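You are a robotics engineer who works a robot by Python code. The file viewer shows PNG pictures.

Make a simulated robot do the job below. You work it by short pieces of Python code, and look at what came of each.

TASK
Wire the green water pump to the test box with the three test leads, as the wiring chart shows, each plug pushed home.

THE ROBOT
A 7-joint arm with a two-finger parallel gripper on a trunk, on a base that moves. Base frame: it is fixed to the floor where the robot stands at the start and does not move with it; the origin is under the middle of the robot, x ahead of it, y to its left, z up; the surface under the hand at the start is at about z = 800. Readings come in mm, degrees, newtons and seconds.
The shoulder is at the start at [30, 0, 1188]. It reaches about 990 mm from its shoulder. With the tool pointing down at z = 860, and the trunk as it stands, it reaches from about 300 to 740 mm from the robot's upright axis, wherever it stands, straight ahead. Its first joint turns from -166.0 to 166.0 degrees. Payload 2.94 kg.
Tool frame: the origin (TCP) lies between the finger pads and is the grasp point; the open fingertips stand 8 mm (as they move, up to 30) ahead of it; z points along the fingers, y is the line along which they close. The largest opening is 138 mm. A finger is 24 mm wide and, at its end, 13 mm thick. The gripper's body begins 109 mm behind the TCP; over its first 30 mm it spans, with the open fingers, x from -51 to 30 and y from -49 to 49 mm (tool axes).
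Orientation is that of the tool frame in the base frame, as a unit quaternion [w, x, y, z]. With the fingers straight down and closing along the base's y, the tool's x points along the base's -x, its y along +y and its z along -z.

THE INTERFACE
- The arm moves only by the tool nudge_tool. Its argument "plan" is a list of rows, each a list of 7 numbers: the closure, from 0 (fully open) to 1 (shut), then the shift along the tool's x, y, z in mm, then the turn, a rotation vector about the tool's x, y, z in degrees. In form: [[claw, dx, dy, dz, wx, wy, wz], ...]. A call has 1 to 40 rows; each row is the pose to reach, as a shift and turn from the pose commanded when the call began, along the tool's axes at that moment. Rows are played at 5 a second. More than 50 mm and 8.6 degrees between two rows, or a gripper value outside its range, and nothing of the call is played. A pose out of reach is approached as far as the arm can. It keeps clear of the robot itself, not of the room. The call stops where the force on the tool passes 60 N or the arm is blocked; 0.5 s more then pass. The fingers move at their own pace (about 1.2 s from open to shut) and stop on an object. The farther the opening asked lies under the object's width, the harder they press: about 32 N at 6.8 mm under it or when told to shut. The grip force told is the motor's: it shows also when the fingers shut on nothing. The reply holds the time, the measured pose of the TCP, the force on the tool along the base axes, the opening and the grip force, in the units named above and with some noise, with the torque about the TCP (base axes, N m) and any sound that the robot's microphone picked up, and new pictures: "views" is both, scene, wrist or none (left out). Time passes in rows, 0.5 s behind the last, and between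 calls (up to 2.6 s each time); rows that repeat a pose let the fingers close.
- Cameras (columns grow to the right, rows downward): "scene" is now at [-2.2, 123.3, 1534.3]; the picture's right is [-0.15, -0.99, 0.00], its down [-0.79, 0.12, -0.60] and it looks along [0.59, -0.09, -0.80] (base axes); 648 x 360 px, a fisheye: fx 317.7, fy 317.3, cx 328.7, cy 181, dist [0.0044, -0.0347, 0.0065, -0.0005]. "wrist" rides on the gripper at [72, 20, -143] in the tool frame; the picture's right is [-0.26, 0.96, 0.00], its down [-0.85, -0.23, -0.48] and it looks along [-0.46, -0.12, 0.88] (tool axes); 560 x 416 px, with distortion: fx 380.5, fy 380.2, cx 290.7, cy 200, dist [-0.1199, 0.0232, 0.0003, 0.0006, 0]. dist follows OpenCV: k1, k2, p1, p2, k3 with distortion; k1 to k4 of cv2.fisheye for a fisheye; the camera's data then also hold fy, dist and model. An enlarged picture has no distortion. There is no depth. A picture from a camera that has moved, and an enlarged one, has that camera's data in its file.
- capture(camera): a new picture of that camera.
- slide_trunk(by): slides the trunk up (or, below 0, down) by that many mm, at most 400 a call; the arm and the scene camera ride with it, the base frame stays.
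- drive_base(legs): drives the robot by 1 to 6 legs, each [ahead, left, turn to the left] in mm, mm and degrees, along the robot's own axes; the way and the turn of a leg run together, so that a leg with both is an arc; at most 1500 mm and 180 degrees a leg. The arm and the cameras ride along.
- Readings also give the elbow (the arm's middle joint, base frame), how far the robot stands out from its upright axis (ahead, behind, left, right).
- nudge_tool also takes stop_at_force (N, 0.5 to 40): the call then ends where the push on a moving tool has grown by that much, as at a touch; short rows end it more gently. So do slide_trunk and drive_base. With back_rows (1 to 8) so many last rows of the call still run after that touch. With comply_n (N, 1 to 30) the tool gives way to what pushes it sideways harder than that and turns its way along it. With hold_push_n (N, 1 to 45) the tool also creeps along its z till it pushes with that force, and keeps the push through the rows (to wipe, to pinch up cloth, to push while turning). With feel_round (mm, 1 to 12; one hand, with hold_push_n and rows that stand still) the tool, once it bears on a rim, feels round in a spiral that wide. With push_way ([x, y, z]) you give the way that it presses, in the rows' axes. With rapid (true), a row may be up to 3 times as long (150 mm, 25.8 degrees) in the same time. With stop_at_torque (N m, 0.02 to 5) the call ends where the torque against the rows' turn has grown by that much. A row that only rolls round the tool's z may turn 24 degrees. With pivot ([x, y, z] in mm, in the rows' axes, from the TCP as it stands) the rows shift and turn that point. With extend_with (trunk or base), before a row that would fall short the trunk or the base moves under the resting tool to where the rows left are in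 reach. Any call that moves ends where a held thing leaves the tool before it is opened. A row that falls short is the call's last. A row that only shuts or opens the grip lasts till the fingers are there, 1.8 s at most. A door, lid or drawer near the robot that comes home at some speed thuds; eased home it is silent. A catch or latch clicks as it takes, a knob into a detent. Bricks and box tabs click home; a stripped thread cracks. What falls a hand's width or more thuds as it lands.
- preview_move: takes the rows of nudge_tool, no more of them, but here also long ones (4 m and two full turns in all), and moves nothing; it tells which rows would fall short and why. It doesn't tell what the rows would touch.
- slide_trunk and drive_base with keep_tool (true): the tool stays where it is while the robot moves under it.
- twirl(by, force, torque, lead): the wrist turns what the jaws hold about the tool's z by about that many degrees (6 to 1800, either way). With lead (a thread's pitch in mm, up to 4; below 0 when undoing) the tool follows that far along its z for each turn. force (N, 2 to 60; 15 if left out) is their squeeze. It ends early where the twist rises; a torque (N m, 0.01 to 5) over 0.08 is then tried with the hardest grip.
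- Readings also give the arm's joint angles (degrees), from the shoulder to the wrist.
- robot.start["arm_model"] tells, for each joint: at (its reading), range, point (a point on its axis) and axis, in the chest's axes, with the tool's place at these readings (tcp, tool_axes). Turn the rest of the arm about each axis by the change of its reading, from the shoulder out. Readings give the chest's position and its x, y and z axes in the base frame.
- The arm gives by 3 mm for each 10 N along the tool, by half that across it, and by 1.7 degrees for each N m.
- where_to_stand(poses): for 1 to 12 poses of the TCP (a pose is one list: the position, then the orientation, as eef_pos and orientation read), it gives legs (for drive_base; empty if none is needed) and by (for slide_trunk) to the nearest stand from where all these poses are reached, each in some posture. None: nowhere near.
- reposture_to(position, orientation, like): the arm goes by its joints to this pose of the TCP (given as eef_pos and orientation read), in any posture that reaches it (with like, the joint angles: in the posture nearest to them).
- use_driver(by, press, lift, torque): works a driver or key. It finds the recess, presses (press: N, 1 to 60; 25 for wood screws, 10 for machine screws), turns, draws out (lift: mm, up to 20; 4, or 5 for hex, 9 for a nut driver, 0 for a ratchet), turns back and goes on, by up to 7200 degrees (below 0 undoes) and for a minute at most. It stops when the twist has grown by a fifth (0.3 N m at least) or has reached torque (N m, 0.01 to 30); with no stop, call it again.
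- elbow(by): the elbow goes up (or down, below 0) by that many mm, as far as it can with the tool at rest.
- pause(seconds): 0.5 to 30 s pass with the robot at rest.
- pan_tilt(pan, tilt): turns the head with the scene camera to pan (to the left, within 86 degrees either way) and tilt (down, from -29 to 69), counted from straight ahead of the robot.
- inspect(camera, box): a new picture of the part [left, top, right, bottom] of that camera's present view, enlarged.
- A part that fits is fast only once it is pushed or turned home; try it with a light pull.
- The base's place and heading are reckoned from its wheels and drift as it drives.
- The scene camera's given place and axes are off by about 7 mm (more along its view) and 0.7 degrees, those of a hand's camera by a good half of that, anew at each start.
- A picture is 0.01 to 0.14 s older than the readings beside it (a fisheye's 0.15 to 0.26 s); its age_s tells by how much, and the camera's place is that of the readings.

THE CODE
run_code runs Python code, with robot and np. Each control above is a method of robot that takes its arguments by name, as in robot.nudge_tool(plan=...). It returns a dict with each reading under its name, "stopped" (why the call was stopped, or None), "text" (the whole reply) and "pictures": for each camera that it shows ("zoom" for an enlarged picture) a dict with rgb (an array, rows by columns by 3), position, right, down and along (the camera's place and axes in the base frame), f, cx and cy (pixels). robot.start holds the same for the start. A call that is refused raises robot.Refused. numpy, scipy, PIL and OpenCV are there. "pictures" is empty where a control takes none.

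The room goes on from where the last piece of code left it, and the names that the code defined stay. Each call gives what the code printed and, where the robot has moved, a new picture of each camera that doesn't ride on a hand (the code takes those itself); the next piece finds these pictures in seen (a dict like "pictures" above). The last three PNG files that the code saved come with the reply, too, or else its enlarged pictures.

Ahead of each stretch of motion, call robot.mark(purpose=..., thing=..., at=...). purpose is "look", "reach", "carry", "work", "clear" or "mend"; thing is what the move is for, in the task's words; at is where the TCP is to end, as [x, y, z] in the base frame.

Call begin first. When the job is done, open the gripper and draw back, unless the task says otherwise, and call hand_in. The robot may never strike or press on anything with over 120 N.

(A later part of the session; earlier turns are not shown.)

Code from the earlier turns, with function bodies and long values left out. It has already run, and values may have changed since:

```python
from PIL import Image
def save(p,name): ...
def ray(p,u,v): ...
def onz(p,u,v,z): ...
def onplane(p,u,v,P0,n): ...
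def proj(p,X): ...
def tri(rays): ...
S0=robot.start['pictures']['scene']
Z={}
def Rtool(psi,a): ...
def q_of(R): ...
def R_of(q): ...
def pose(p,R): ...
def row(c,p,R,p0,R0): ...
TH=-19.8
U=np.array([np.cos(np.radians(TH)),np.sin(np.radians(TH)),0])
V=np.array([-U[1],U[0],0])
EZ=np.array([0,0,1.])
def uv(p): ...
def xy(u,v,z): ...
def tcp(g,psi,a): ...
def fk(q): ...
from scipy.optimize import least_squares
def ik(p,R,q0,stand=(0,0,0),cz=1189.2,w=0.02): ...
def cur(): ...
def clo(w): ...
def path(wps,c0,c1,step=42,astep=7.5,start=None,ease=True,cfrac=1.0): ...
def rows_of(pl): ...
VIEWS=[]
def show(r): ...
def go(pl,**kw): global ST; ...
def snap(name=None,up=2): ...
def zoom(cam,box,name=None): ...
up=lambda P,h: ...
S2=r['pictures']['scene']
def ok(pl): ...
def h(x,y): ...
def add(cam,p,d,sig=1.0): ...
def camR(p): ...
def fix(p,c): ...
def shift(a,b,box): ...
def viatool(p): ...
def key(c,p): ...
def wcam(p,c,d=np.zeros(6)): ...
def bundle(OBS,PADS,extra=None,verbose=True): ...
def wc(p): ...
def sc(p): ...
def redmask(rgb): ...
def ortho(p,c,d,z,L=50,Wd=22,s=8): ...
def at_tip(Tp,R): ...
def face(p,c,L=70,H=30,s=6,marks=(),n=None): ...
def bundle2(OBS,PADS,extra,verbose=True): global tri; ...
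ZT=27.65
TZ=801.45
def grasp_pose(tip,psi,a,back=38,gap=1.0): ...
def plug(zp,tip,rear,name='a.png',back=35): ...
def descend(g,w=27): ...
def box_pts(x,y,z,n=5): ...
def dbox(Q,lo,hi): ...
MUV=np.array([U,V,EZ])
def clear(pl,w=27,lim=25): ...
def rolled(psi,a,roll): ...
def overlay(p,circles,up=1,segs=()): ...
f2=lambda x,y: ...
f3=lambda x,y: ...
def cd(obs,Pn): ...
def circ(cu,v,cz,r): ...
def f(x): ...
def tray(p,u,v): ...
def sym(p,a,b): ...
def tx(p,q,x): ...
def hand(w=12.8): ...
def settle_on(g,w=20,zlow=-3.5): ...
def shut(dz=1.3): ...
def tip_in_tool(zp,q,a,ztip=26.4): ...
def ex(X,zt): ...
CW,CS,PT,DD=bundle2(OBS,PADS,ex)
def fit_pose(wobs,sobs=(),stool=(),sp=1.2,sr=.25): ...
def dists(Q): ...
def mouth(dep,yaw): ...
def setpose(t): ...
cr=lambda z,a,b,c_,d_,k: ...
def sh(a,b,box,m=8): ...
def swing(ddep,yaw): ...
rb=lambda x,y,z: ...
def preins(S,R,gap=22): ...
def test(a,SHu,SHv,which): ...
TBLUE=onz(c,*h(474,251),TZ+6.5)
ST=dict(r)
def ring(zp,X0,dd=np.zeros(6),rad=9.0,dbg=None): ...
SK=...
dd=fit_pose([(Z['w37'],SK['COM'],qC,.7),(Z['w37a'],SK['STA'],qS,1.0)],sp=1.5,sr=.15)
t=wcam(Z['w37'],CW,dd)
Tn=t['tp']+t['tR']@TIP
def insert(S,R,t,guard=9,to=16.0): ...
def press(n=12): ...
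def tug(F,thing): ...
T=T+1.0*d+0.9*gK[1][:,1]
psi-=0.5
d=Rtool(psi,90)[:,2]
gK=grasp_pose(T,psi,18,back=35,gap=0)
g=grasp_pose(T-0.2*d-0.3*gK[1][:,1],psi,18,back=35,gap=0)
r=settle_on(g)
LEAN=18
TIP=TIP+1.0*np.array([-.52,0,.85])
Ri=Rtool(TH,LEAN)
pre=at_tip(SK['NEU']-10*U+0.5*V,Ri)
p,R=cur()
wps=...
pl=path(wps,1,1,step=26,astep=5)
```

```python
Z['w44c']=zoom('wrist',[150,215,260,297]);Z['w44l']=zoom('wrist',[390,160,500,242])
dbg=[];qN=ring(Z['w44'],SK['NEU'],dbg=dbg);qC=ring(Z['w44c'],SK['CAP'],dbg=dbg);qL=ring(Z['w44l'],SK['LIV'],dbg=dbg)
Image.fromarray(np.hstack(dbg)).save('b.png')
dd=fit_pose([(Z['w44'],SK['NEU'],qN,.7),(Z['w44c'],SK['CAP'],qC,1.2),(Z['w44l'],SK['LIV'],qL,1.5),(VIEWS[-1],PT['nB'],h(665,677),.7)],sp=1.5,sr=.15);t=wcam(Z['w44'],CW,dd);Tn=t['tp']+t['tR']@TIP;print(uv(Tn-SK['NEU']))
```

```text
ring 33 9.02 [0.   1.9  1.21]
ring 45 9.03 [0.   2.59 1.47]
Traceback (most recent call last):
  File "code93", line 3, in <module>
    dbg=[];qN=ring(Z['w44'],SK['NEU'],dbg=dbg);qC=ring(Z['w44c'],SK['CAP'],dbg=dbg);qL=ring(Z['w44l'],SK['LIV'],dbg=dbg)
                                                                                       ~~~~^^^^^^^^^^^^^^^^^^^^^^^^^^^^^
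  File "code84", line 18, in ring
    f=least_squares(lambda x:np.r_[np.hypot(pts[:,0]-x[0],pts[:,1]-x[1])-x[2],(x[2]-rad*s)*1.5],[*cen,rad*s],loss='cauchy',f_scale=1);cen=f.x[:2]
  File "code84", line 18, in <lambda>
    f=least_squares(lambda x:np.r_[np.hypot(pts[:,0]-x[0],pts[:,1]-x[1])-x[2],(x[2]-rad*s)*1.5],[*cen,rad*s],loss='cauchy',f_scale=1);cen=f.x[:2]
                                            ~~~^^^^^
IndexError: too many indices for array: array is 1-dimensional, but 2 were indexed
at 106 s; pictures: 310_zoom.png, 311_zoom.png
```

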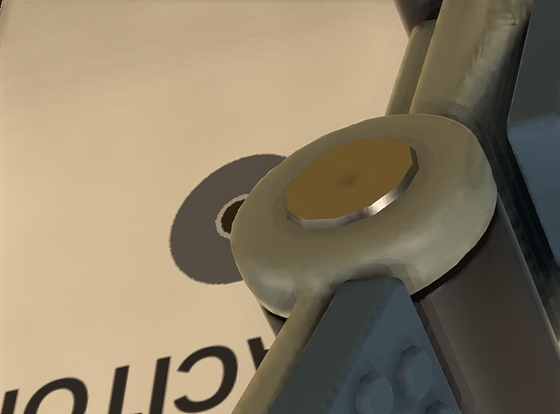

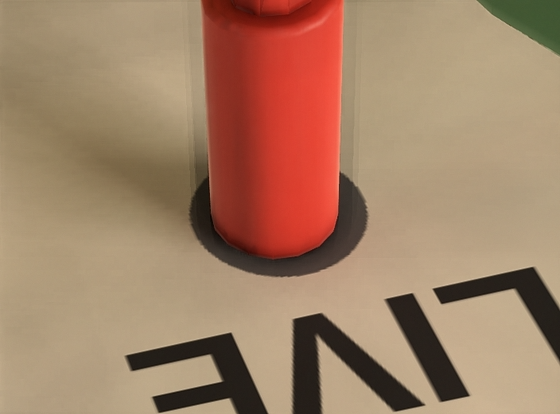

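```python
def ring_by_hand(zp,X0,pts):
    c=wcam(zp,CW);Q=np.array([uv(onplane(c,*q,X0,U)-X0)[1:] for q in pts])
    f=least_squares(lambda x:np.r_[np.hypot(Q[:,0]-x[0],Q[:,1]-x[1])-x[2],(x[2]-9)*2],[0,0,9]);print(f.x,np.round(f.fun,2));return proj(c,X0+f.x[0]*V+f.x[1]*EZ)
qL=ring_by_hand(Z['w44l'],SK['LIV'],[(190.5,215),(368,213),(280,276),(222,261),(336,261),(208,178),(342,174)])
dd=fit_pose([(Z['w44'],SK['NEU'],qN,.7),(Z['w44c'],SK['CAP'],qC,1.2),(Z['w44l'],SK['LIV'],qL,1.5),(VIEWS[-1],PT['nB'],h(665,677),.7)],sp=1.5,sr=.15);t=wcam(Z['w44'],CW,dd);Tn=t['tp']+t['tR']@TIP;print(uv(Tn-SK['NEU']))
```

```text
[1.68 1.04 8.97] [ 0.03  0.12 -0.01  0.1  -0.2  -0.14 -0.02 -0.07]
fit [-1.59 -1.3  -0.25  0.01  0.07  0.13] res [ 0.6 -0.2 -0.3 -0.6 -0.8  0.1  0.6  1.7]
[-9.59 -0.34 -1.11]
at 106 s; pictures: none, as the robot has not moved
```

```python
robot.mark(purpose='work',thing='black plug into test box socket NEUTRAL',at=[float(v) for v in at_tip(SK['NEU']+19*U,Ri)])
r=insert(SK['NEU'],Rtool(TH,LEAN),t,guard=8)
Z['w45']=zoom('wrist',[215,100,405,241],'b.png')
```

```text
t 108.8 stop None p [585.4  26.6 882.9] uv [541.78 223.32 882.9 ] psi -19.8 lean 17.8 roll -0.0 F [-6.7, 3.2, 3.2] w 12.9 32.1 q [-19.2, 47.9, -8.0, 96.9, 4.7, 18.3, 10.6]
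["joints allow a turn about the tool's z of: [210.0, -240.0]"]
F [-7.39  0.74  3.2 ] depth 12.791488634746466
at 109 s; pictures: scene, b.png
```

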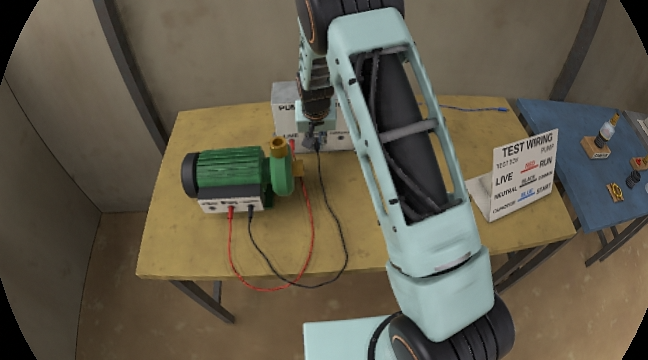

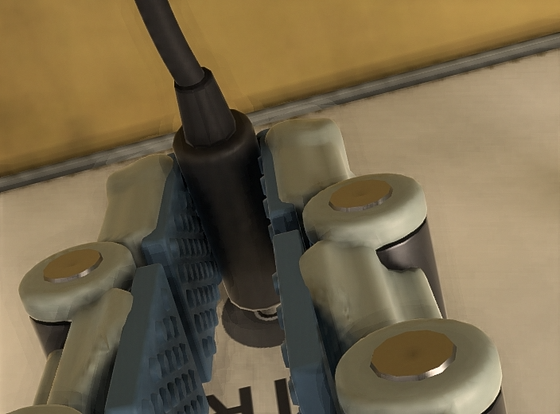

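```python
def press(n=12,side=np.zeros(3)):
    p,R=cur();r=go([(1,p+s*U+side,R) for s in np.arange(2,n+.1,2)],stop_at_force=26);F=np.array(r['wrist_force'])@MUV.T;print('F',F);return r,F
r,F=press(10,xy(0,0,.7))
za=zoom('wrist',[265,170,355,237],'a.png')
if 'snap' in r['text'] and not r['stopped']:
    tug(F,'black plug in NEUTRAL');zb=zoom('wrist',[265,170,355,237],'b.png')
```

```text
t 110.1 stop None p [591.   24.6 883.5] uv [547.73 223.34 883.5 ] psi -19.7 lean 17.2 roll 0.1 F [-12.9, 3.0, 5.1] w 12.9 31.3 q [-18.9, 48.8, -8.0, 94.7, 4.7, 20.2, 10.6]
["joints allow a turn about the tool's z of: [210.0, -240.0]", 'heard: snap']
F [-13.15  -1.55   5.1 ]
t 111.2 stop None p [590.7  24.7 883.3] uv [547.41 223.33 883.3 ] psi -19.8 lean 18.1 roll 0.1 F [3.0, -0.9, -1.1] w 12.9 31.5 q [-19.1, 48.2, -8.1, 96.1, 4.7, 18.4, 10.7]
['mean force: [1.57, -1.02, -0.67]', "joints allow a turn about the tool's z of: [210.0, -240.0]"]
F [ 3.13  0.17 -1.1 ] moved [-0.32 -0.01 -0.2 ]
at 111 s; pictures: scene, a.png, b.png
```

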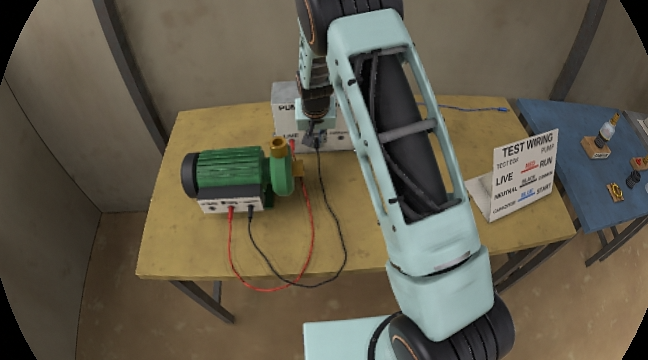

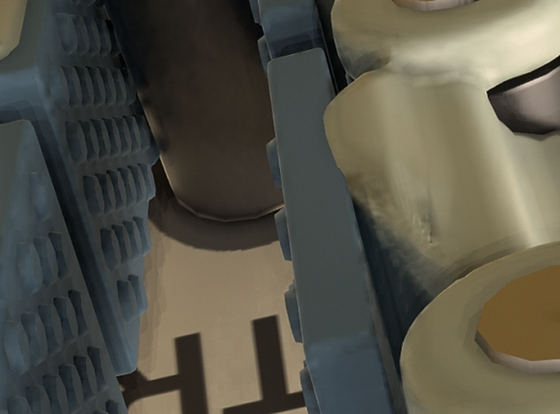

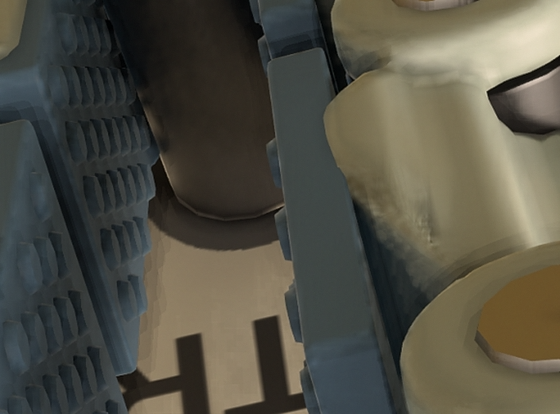

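```python
zl=zoom('scene',[220,220,380,330],'a.png');print(zl['rgb'].shape)
for nm,p_,qs in(('S0',fix(S0,CS),((139,172),(166,176))),('S2',fix(S2,CS),((107,211),(160,210))),('s31',fix(Z['s31'],CS),((2,212),(150,205)))):
    print(nm,[uv(onz(p_,*q,0)) for q in qs])
vv=[v for v in VIEWS if abs(v['tp'][2]-1065)<1 and v['tp'][0]>800][0]
print('wrist',[uv(onz(wcam(vv,CW),*h(*q),0)) for q in((630,468),(660,535))])
print('table back',uv(onz(wcam(vv,CW),*h(222,2),TZ)),uv(onz(wcam(vv,CW),*h(432,370),TZ)))
```

```text
(648, 648, 3)
S0 [array([ 904.85, 1695.45,    0.  ]), array([ 917.43, 1443.95,    0.  ])]
S2 [array([ 916.17, 1708.78,    0.  ]), array([ 909.45, 1262.92,    0.  ])]
s31 [array([ 910.24, 1552.54,    0.  ]), array([ 901.51, 1160.19,    0.  ])]
wrist [array([ 903.38, 1479.28,    0.  ]), array([ 901.14, 1708.71,    0.  ])]
table back [837.68 384.75 801.45] [837.81 615.37 801.45]
at 111 s; pictures: a.png
```

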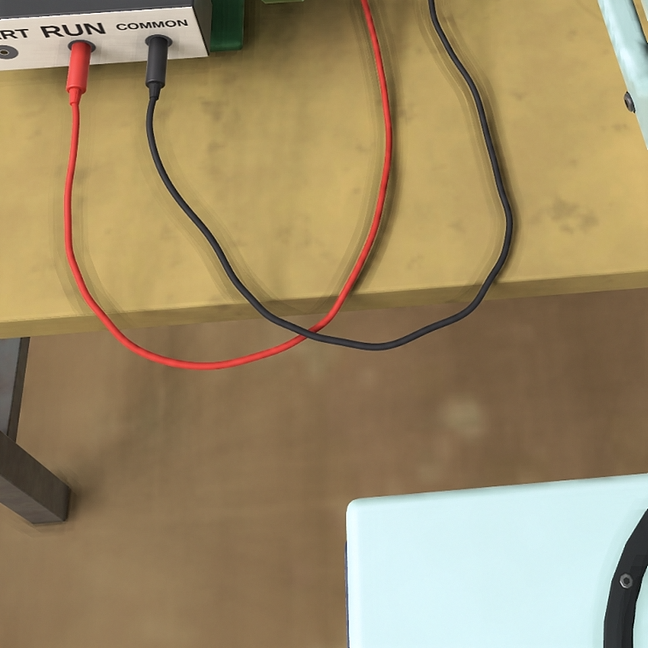

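```python
p,R=cur()
wps=[(p-45*R[:,2]+xy(0,-3,0),R),(xy(508,200,1010),Rtool(-12,16)),(xy(545,200,1068),Rtool(25,11)),(xy(622,205,1070),Rtool(62,8))]
pl=[(clo(28),p,R)]+path(wps,clo(28),clo(30),step=34)
print(len(pl),clear(pl,29,30))
gU=grasp_pose(TBLUE,65,8,back=37,gap=0);Rr=rolled(65,8,4);print(Rr[:,2]@MUV.T)
chk=path([(gU[0]-xy(138,-41,-120),Rr),(gU[0]-xy(138,-41,0),Rr)],.8,.8,step=60,start=wps[-1],ease=False)
print(ok(pl+chk))
```

```text
17 {('body', 'box'): (10.1, 1), ('finger', 'box'): (4.7, 1)}
[-0.06  0.14 -0.99]
PREVIEW: would fall short: row 19, 20, 21, 22 (row 19: the arm is stretched; short by 19.0 mm and 1.0 degrees; no clear posture reaches the last pose from here; it does with the base 100.0 mm ahead and 0.0 to the left; it does with the tool turned by [-13.0, -27.0, -4.0] degrees about the base axes; with extend_with the robot looks for a place from which the rows are in reach)
False
at 111 s; pictures: scene
```

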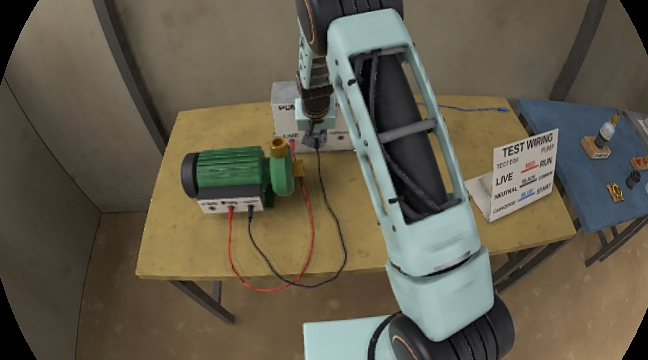

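```python
Rr=rolled(65,8,-4);print(Rr[:,2]@MUV.T)
wps[-1]=(xy(622,205,1070),rolled(62,8,-4));pl=[(clo(28),p,R)]+path(wps,clo(28),clo(30),step=34)
chk=path([(gU[0]-xy(138,-41,-120),Rr),(gU[0]-xy(132,-41,0),Rr)],.8,.8,step=60,start=wps[-1],ease=False)
print(ik(gU[0]-xy(138,-41,0),Rr,np.array([0,80,0,30,0,60,-80.]),ST['robot x, y, heading']))
if ok(pl+chk):
    robot.mark(purpose='clear',thing='black plug in test box socket NEUTRAL',at=[float(v) for v in wps[-1][0]])
    go(pl);snap('a.png');Z['s46']=zoom('scene',[265,105,365,205],'b.png')
```

```text
[ 0.08  0.13 -0.99]
(array([ -6.44,  80.39,   4.63,  34.61,   2.76,  59.41, -78.98]), np.float64(0.0019436222294341979))
t 115.3 stop None p [ 652.9  -16.5 1069.3] uv [ 619.89  205.64 1069.3 ] psi 61.8 lean 7.7 roll -3.8 F [0.2, 0.4, 0.4] w 28.9 0.0 q [1.1, 51.4, 15.7, 53.5, -6.3, 70.3, -71.6]
["joints allow a turn about the tool's z of: [260.0, -110.0]"]
at 115 s; pictures: scene, a.png, b.png
```

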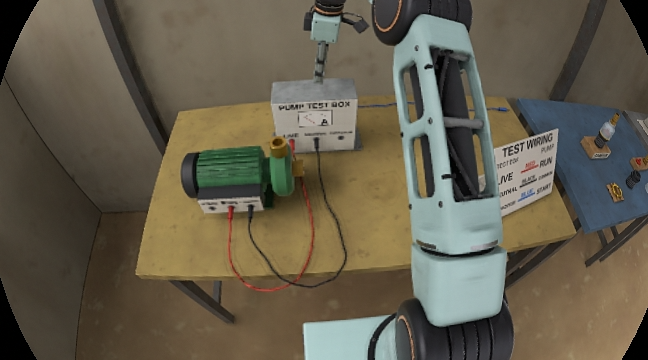

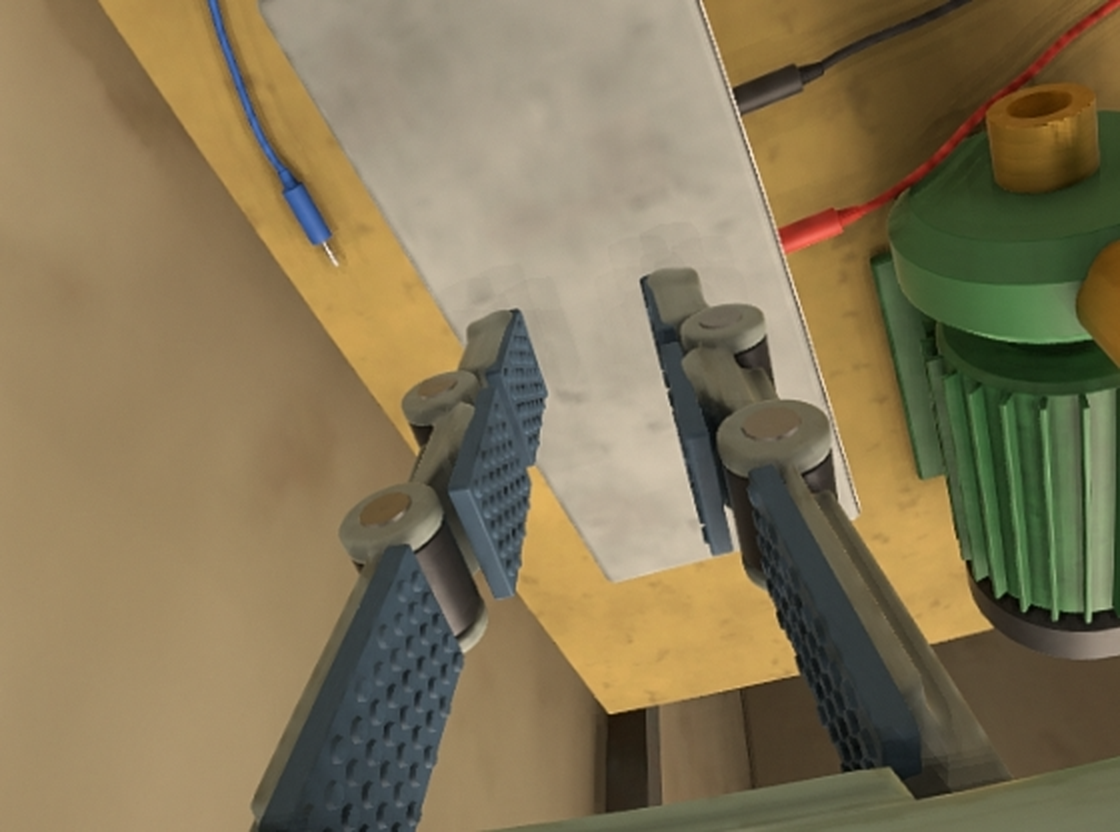

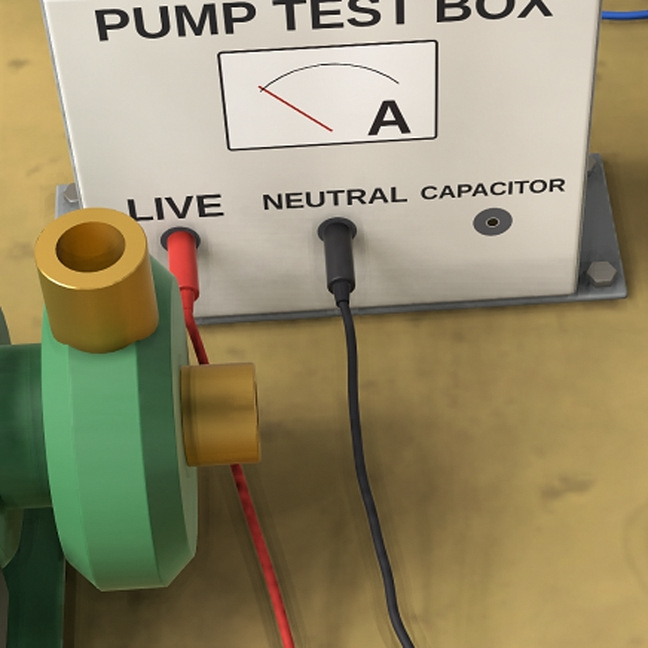

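```python
robot.mark(purpose='reach',thing='blue test lead, left plug',at=[float(v) for v in gU[0]])
r=robot.drive_base(legs=[[138,-41,0]]);ST=dict(r);show(r);print(r['robot x, y, heading'],uv([*r['robot x, y, heading'][:2],0]))
w=snap('a.png')
q=proj(wcam(w,CW),TBLUE-30*Rtool(65,90)[:,2]);Z['w47']=zoom('wrist',[q[0]-50,q[1]-40,q[0]+50,q[1]+40],'b.png')
d=Rtool(65,90)[:,2];Image.fromarray(ortho(wcam(Z['w47'],CW),TBLUE-37*d,d,TZ+6.5)).save('c.png')
```

```text
t 116.9 stop None p [ 767.5 -101.7 1069.1] uv [ 756.58  164.29 1069.1 ] psi 61.8 lean 7.7 roll -3.8 F [0.3, -0.1, -0.1] w 28.9 0.0 q [1.1, 51.4, 15.7, 53.6, -6.3, 70.2, -71.6]
[75.8, 33.7, -19.5] [59.9  57.38  0.  ]
at 117 s; pictures: scene, a.png, b.png, c.png
```

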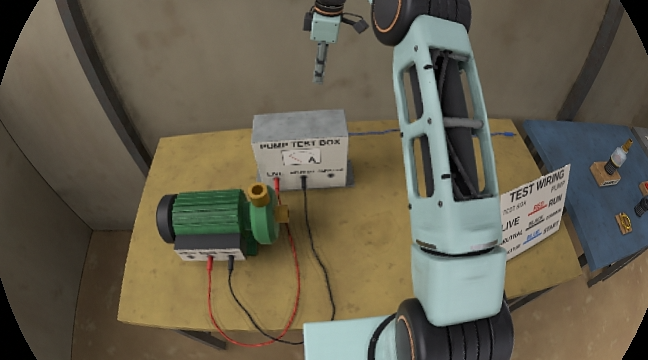

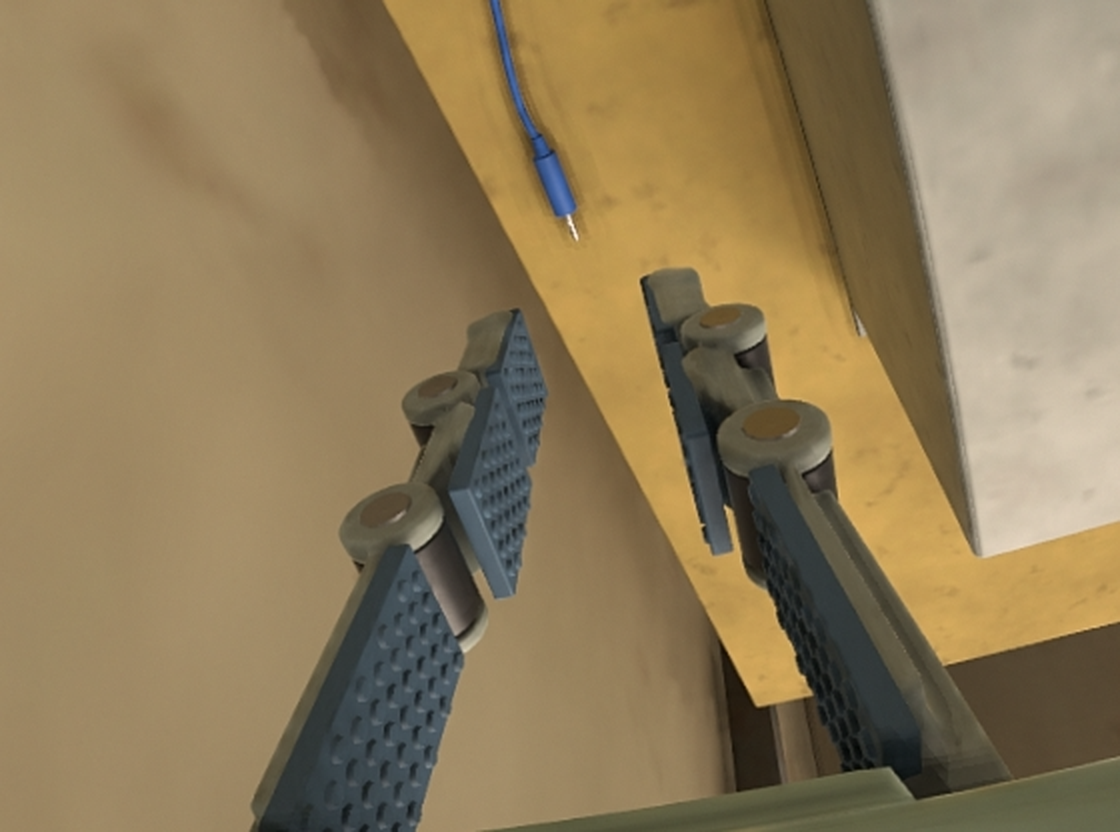

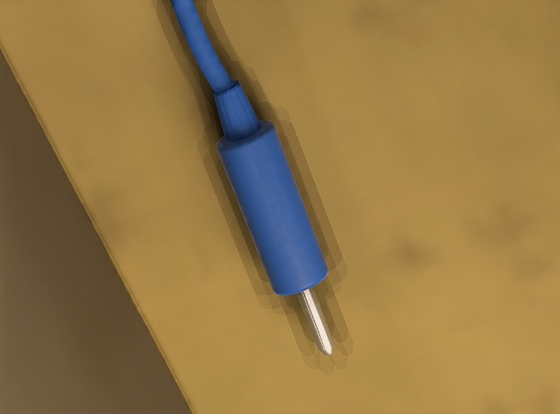

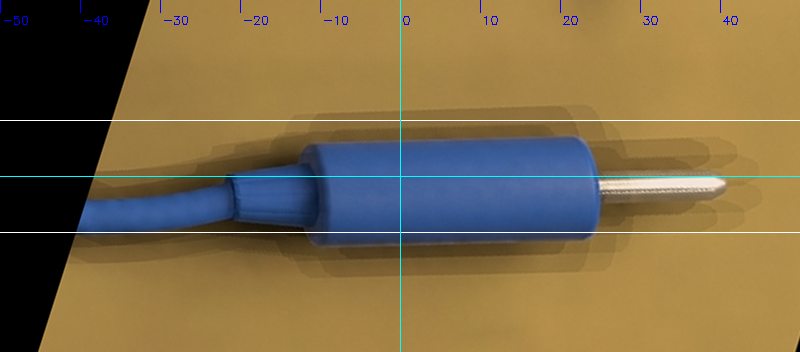

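```python
def low(R,w,zt): return min((R@[sx*12,sy*yy,zt])[2] for sx in(1,-1) for sy in(1,-1) for yy in(w/2,w/2+11))
def grasp_r(tip,psi,a,roll,back=37):
    R=rolled(psi,a,roll);d=Rtool(psi,90)[:,2];G=np.array(tip)-back*d;G[2]=TZ+6.5
    z=TZ-low(R,20,ZT);return G+R[:,2]*(z-G[2])/R[2,2],R
T=TBLUE+3.8*d-0.9*Rtool(65,0)[:,1];psi=66.7;d=Rtool(psi,90)[:,2];LEAN=8
gU=grasp_r(T,psi,LEAN,-4);print(uv(gU[0]))
pl=path([(gU[0]+xy(-14,-8,120),gU[1]),(gU[0]+xy(-3,-2,45),gU[1]),(gU[0]+[0,0,6],gU[1])],clo(29),clo(26),step=30)
print(len(pl),clear(pl,28,50))
if ok(pl+[(clo(26),gU[0]-[0,0,3],gU[1])]):
    go(pl);Z['w48']=zoom('wrist',[215,100,405,241],'b.png')
    Image.fromarray(ortho(wcam(Z['w48'],CW),T-37*d,d,TZ+6.5)).save('c.png')
```

```text
[799.66 198.21 831.9 ]
10 {('finger', 'table'): (5.2, 10)}
t 119.3 stop None p [819.3 -83.2 838.6] uv [799.05 199.25 838.6 ] psi 66.7 lean 7.8 roll -3.8 F [-1.0, -0.6, 0.0] w 26.8 0.0 q [-4.1, 81.3, 15.1, 32.3, -8.8, 61.7, -76.8]
["joints allow a turn about the tool's z of: [260.0, -100.0]"]
at 119 s; pictures: scene, b.png, c.png
```

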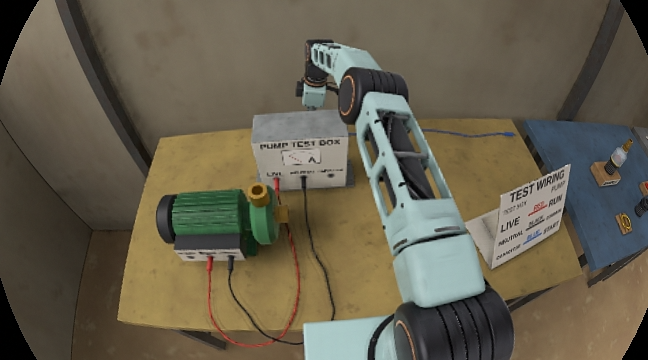

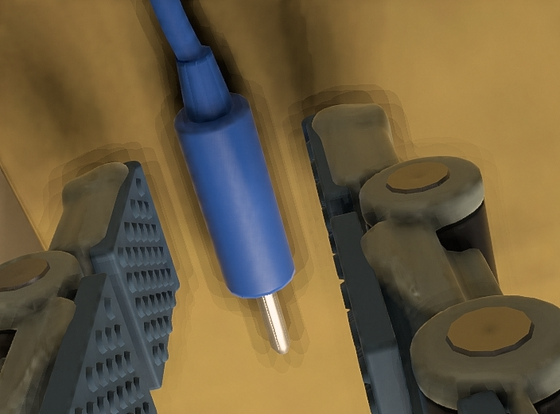

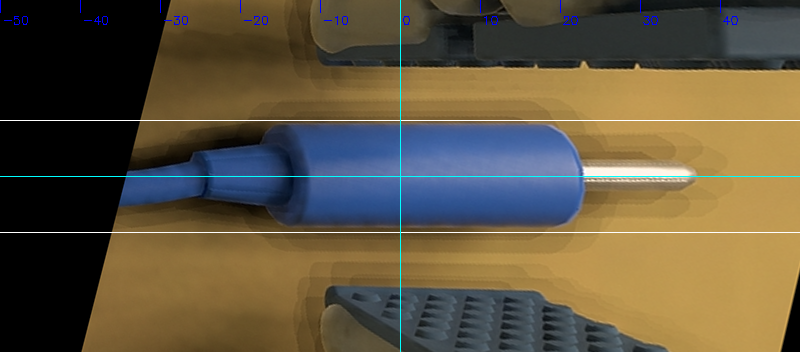

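```python
g=grasp_r(T+0.2*Rtool(psi,0)[:,1],psi,LEAN,-4)
r=settle_on(g)
Z['w49']=zoom('wrist',[215,100,405,241],'a.png')
if r['stopped']:
    shut(1.4);Z['w50']=zoom('wrist',[215,100,405,241],'b.png')
```

```text
t 121.2 stop stopped in row 7: the force on the tool changed by as much as was asked; the commanded pose now lies on the row's line, as far along as the tool got p [819.4 -85.  831.3] uv [799.75 197.59 831.3 ] psi 66.5 lean 8.2 roll -4.3 F [0.0, -0.3, 1.6] w 19.4 0.0 q [-3.8, 82.0, 15.2, 32.1, -8.7, 60.8, -77.2]
["joints allow a turn about the tool's z of: [260.0, -100.0]", "stopped in row 7: the force on the tool changed by as much as was asked; the commanded pose now lies on the row's line, as far along as the tool got"]
t 121.9 stop None p [819.  -82.8 830.7] uv [798.63 199.52 830.7 ] psi 66.5 lean 8.2 roll -4.3 F [-0.4, -0.2, 1.8] w 13.0 31.9 q [-3.8, 81.8, 15.2, 32.8, -8.7, 60.4, -77.1]
['mean force: [-0.33, 0.19, 1.29]', "joints allow a turn about the tool's z of: [260.0, -100.0]"]
at 122 s; pictures: scene, a.png, b.png
```

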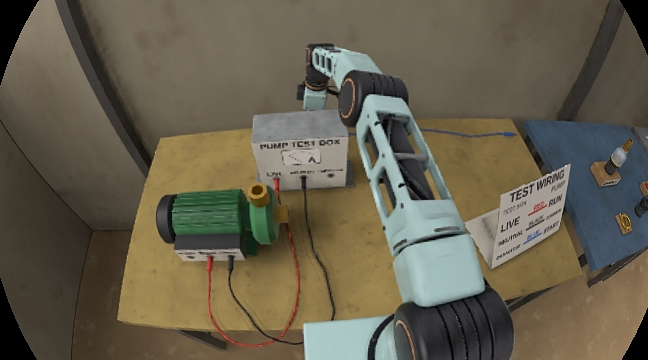

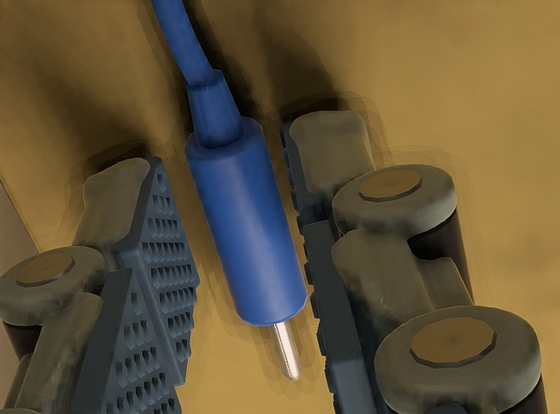

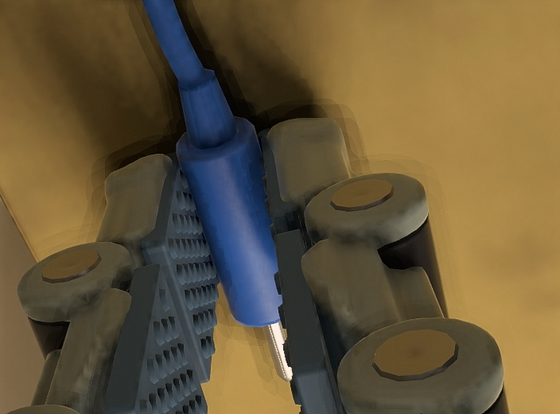

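```python
R_=rolled(0,LEAN,-4.2);pp=dict(Z['w50']);pp['tR']=R_;pp['tp']=np.array([0,0,-low(R_,13,26.6)])
TIP=R_.T@(onz(wcam(pp,CW),289,381,6.5)-pp['tp']);print(TIP);TIP[1]=0
p,R=cur()
wps=[(p+xy(-3,-8,55),R),(xy(770,110,1000),rolled(64,LEAN,-3)),(xy(705,10,1060),Rtool(58,LEAN)),(xy(600,0,1050),Rtool(50,LEAN))]
pl=path(wps,1,1,step=34);print(len(pl),clear(pl,13,40))
robot.mark(purpose='carry',thing='blue test lead, plug to pump socket START',at=[float(v) for v in at_tip(SK['STA']-10*U,Rtool(TH,LEAN))])
if ok(pl):
    go(pl);snap('a.png');Z['w51']=zoom('wrist',[215,100,405,241],'b.png')
    Image.fromarray(robot.capture(camera='scene')['pictures']['scene']['rgb']).resize((1296,720),Image.LANCZOS).save('c.png')
```

```text
[-36.09   0.23  28.06]
15 {('finger', 'table'): (14.8, 1)}
t 125.4 stop None p [ 564.5 -205.8 1049.6] uv [ 600.84   -2.42 1049.6 ] psi 50.2 lean 8.0 roll 0.1 F [-0.7, -0.6, -1.0] w 13.0 31.8 q [23.6, 29.1, 16.1, 96.6, 0.1, 53.8, -79.3]
["joints allow a turn about the tool's z of: [290.0, -140.0]"]
at 125 s; pictures: scene, a.png, b.png, c.png
```

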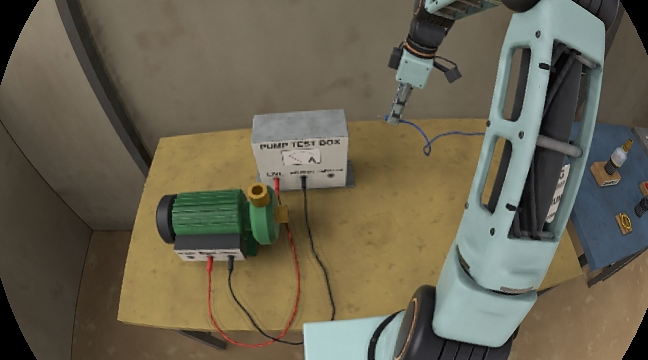

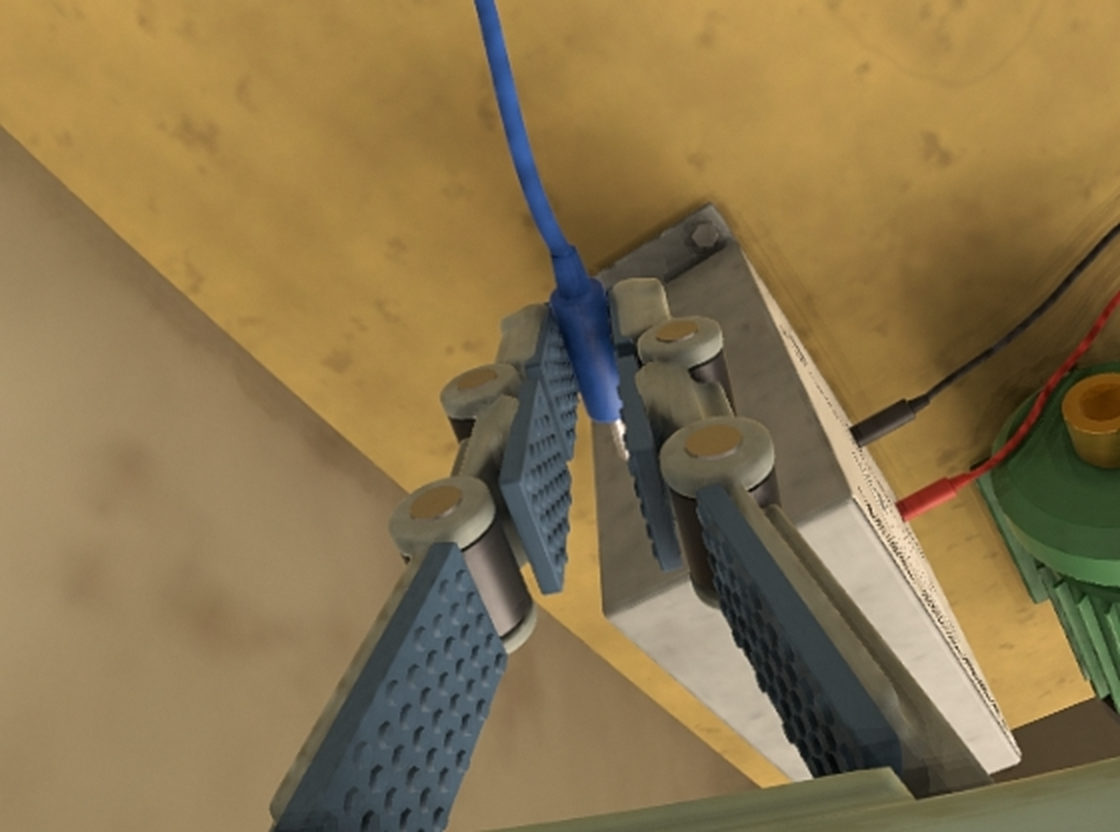

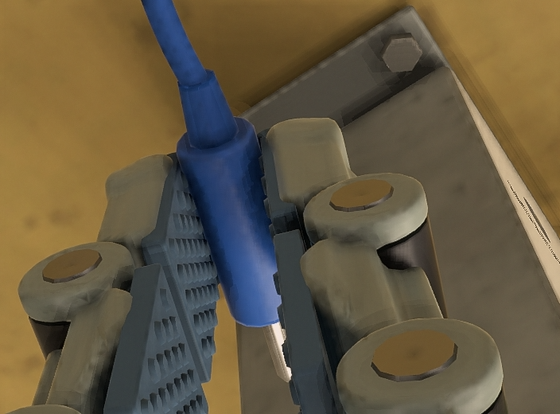

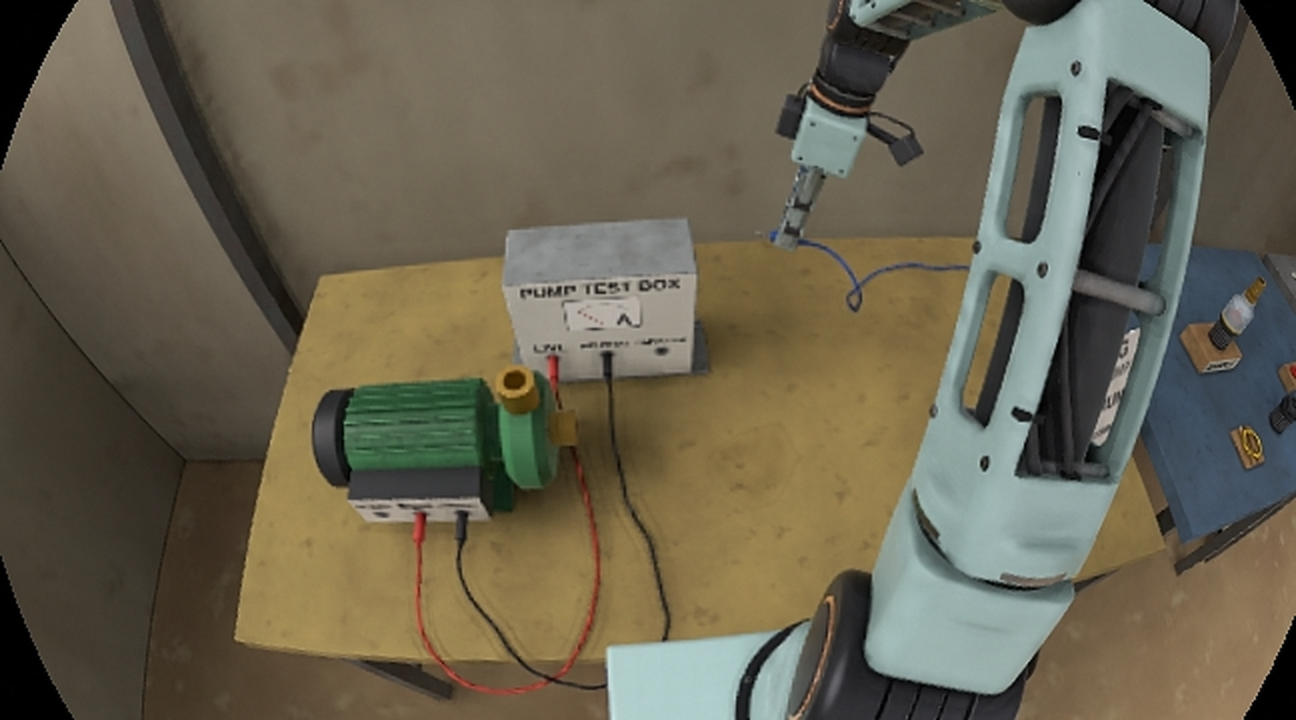

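```python
r=robot.drive_base(legs=[[-137,90,0]]);ST=dict(r);show(r);print(r['robot x, y, heading'],uv([*r['robot x, y, heading'][:2],0]))
Z['s52']=zoom('scene',[210,95,400,235],'a.png')
Ri=Rtool(-19.6,LEAN);pre=at_tip(SK['STA']-11*U+1.0*V,Ri)
wps=[(xy(350,225,1005),Rtool(28,LEAN)),(xy(272,395,955),Rtool(2,LEAN)),(pre+xy(-28,-12,24),Rtool(TH+3,LEAN)),(pre+xy(-10,-1,3),Ri),(pre,Ri)]
pl=path(wps,1,1,step=32,astep=6);print(len(pl),clear(pl,13,40),ok(pl+[(1,at_tip(SK['STA']+20*U,Ri),Ri)]))
```

```text
t 127.2 stop None p [ 465.2  -76.  1049.5] uv [ 463.44   86.07 1049.5 ] psi 50.6 lean 8.1 roll -0.1 F [0.1, 0.2, 0.0] w 13.0 31.5 q [23.6, 29.1, 16.1, 96.5, 0.1, 53.9, -79.3]
[-24.0, 163.0, -19.4] [-77.8  145.23   0.  ]
19 {('finger', 'term'): (34.9, 19)} True
at 127 s; pictures: scene, a.png
```

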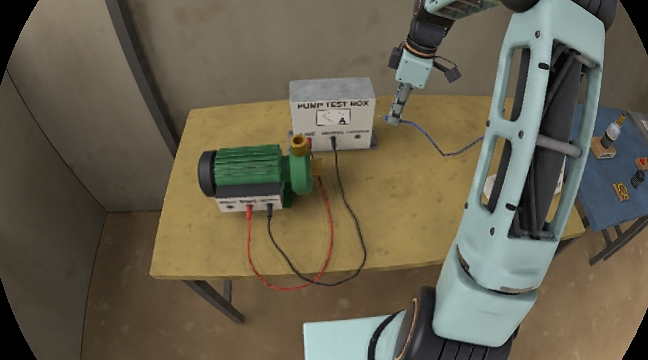

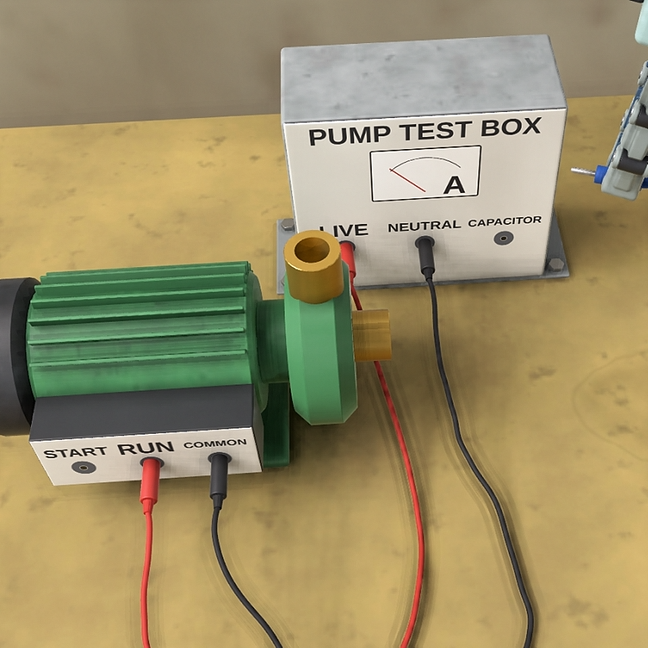

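```python
c=fix(Z['s52'],CS)
o=[onz(c,*q,SK[k][2])-SK[k] for k,q in dict(STA=(83.5,467.5),CAP=(503,238.5)).items()];print([uv(x) for x in o])
if max(np.linalg.norm(x) for x in o)<6 and ok(pl):
    go(pl);snap('a.png');Z['w53']=zoom('wrist',[215,150,415,298],'b.png');Z['w53p']=zoom('wrist',[215,100,405,241],'c.png')
```

```text
[array([-1.6 ,  1.47,  0.  ]), array([-0.68,  2.7 ,  0.  ])]
t 131.3 stop None p [455.5 372.5 883.8] uv [302.39 504.77 883.8 ] psi -19.5 lean 7.6 roll 0.3 F [0.0, 0.0, -0.2] w 13.0 31.6 q [-51.9, 41.8, -5.0, 107.2, -5.2, 26.0, 53.1]
["joints allow a turn about the tool's z of: [170.0, -270.0]"]
at 132 s; pictures: scene, a.png, b.png, c.png
```

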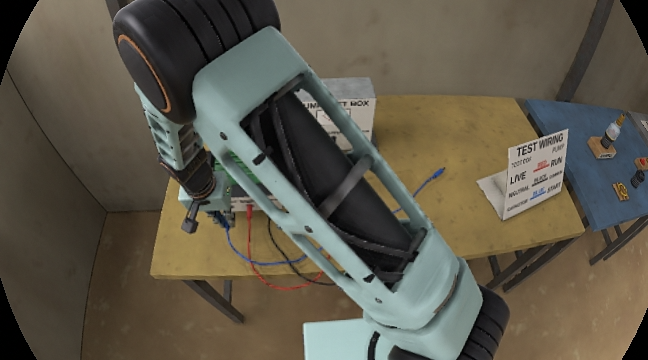

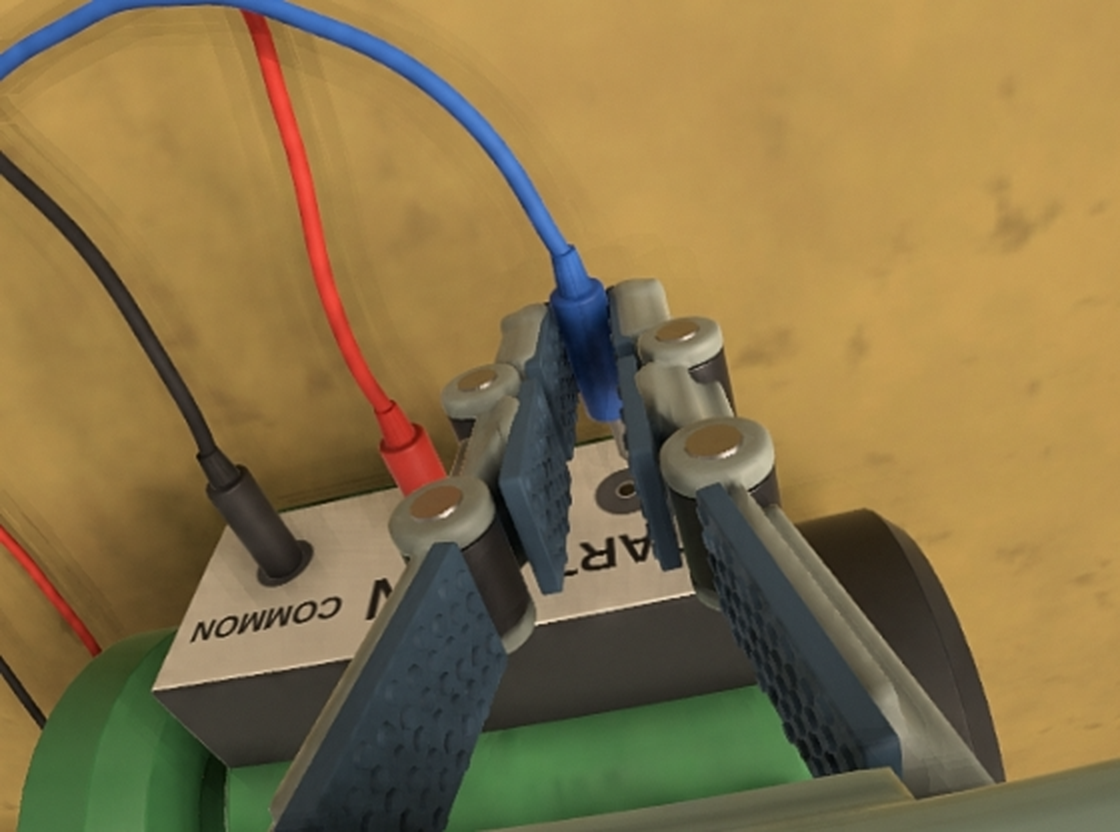

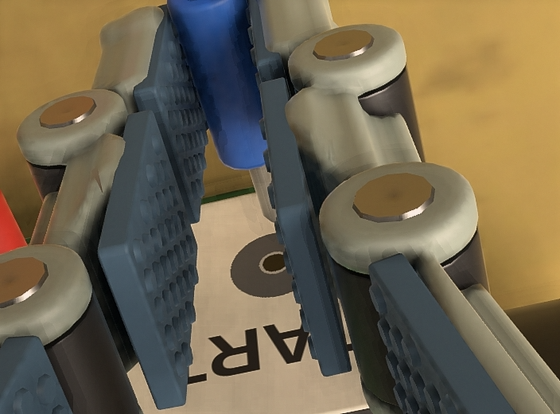

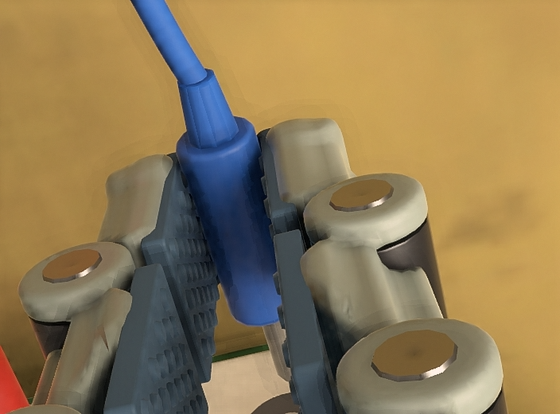

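```python
Z['w53c']=zoom('wrist',[60,245,200,360],'a.png')
dbg=[];qS=ring(Z['w53'],SK['STA'],dbg=dbg);Image.fromarray(np.hstack(dbg)).save('b.png')
```

```text
ring 41 9.06 [-0.    0.36 -1.  ]
at 132 s; pictures: a.png, b.png
```

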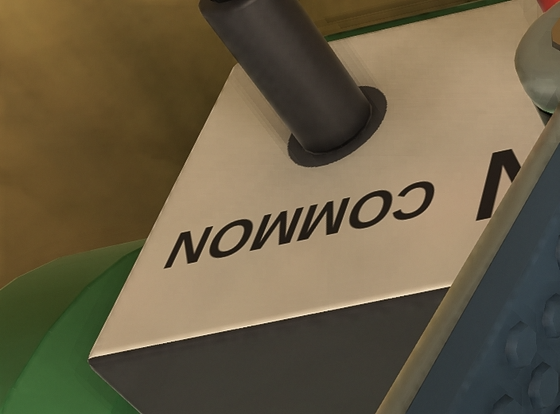

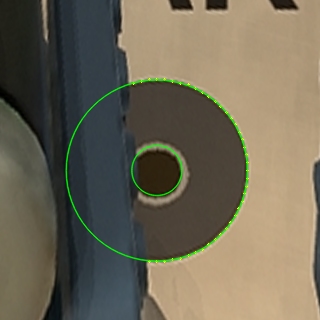

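```python
qC=ring_by_hand(Z['w53c'],SK['COM'],[(288,147),(294,162),(312,167),(345,157),(376,131),(387,103),(379,89),(364,85)])
dd=fit_pose([(Z['w53'],SK['STA'],qS,.7),(Z['w53c'],SK['COM'],qC,1.5),(Z['w53c'],xy(353.4,369.4,900.7),(89,358),2.5)],sp=1.5,sr=.2);t=wcam(Z['w53'],CW,dd);Tn=t['tp']+t['tR']@TIP;e=uv(Tn-SK['STA']);print(e)
if abs(e[1])<3 and abs(e[2])<3:
    robot.mark(purpose='work',thing='blue plug into pump socket START',at=[float(v) for v in at_tip(SK['STA']+19*U,Ri)])
    r=insert(SK['STA'],Rtool(-19.6,LEAN),t,guard=8,to=15)
    Z['w54']=zoom('wrist',[215,100,405,241],'b.png')
```

```text
[ 0.71 -1.27  9.07] [-0.03  0.05  0.08  0.05 -0.02 -0.03  0.03  0.14  0.14]
fit [-0.56 -0.1   1.52  0.08 -0.02 -0.02] res [ 0.1 -0.1 -0.1  0.2 -0.2  0.1]
[-11.44   2.23   1.12]
t 133.9 stop stopped in row 9: the force on the tool changed by as much as was asked; the commanded pose now lies on the row's line, as far along as the tool got p [466.5 367.5 882.5] uv [314.43 503.79 882.5 ] psi -19.9 lean 8.2 roll -0.3 F [-1.8, 1.7, 0.9] w 13.0 31.7 q [-51.8, 42.6, -5.7, 105.9, -5.5, 26.6, 53.1]
["joints allow a turn about the tool's z of: [170.0, -270.0]", "stopped in row 9: the force on the tool changed by as much as was asked; the commanded pose now lies on the row's line, as far along as the tool got"]
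F [-2.27  0.99  0.9 ] depth 1.228109822590767
at 134 s; pictures: scene, b.png
```

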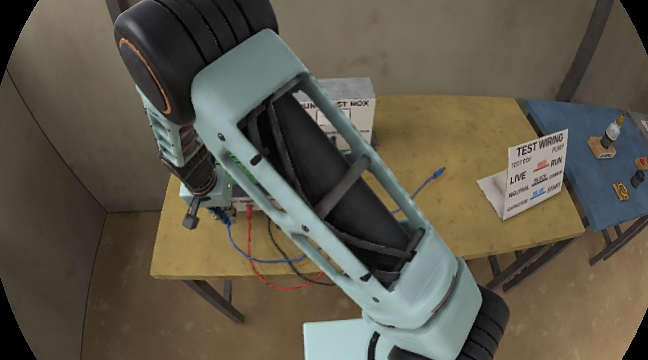

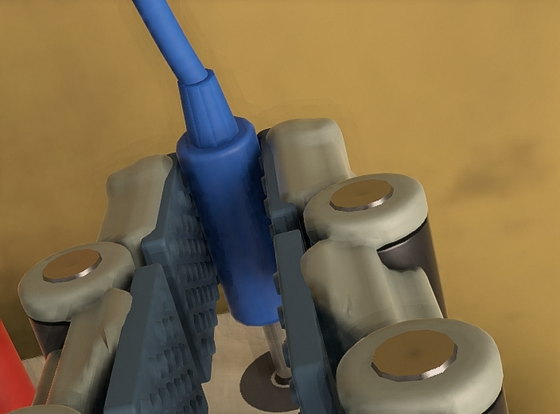

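```python
z1=zoom('wrist',[275,190,345,260]);Image.fromarray(cr(z1,90,330,150,390,3)).save('b.png')
Z['w54c']=zoom('wrist',[50,225,190,340],'a.png')
dbg=[];qS=ring(z1,SK['STA'],dbg=dbg)
c=wcam(z1,CW);Xs=onplane(c,*qS,SK['STA'],U)
Image.fromarray(face(c,Xs,L=14,H=14,s=25,marks=[(Xs,(0,255,0))])).save('c.png')
print(qS,proj(c,c['tp']+c['tR']@TIP))
```

```text
ring 31 9.01 [ 0.    1.31 -1.06]
[298.39 227.16] [298.87 236.53]
at 134 s; pictures: b.png, a.png, c.png
```

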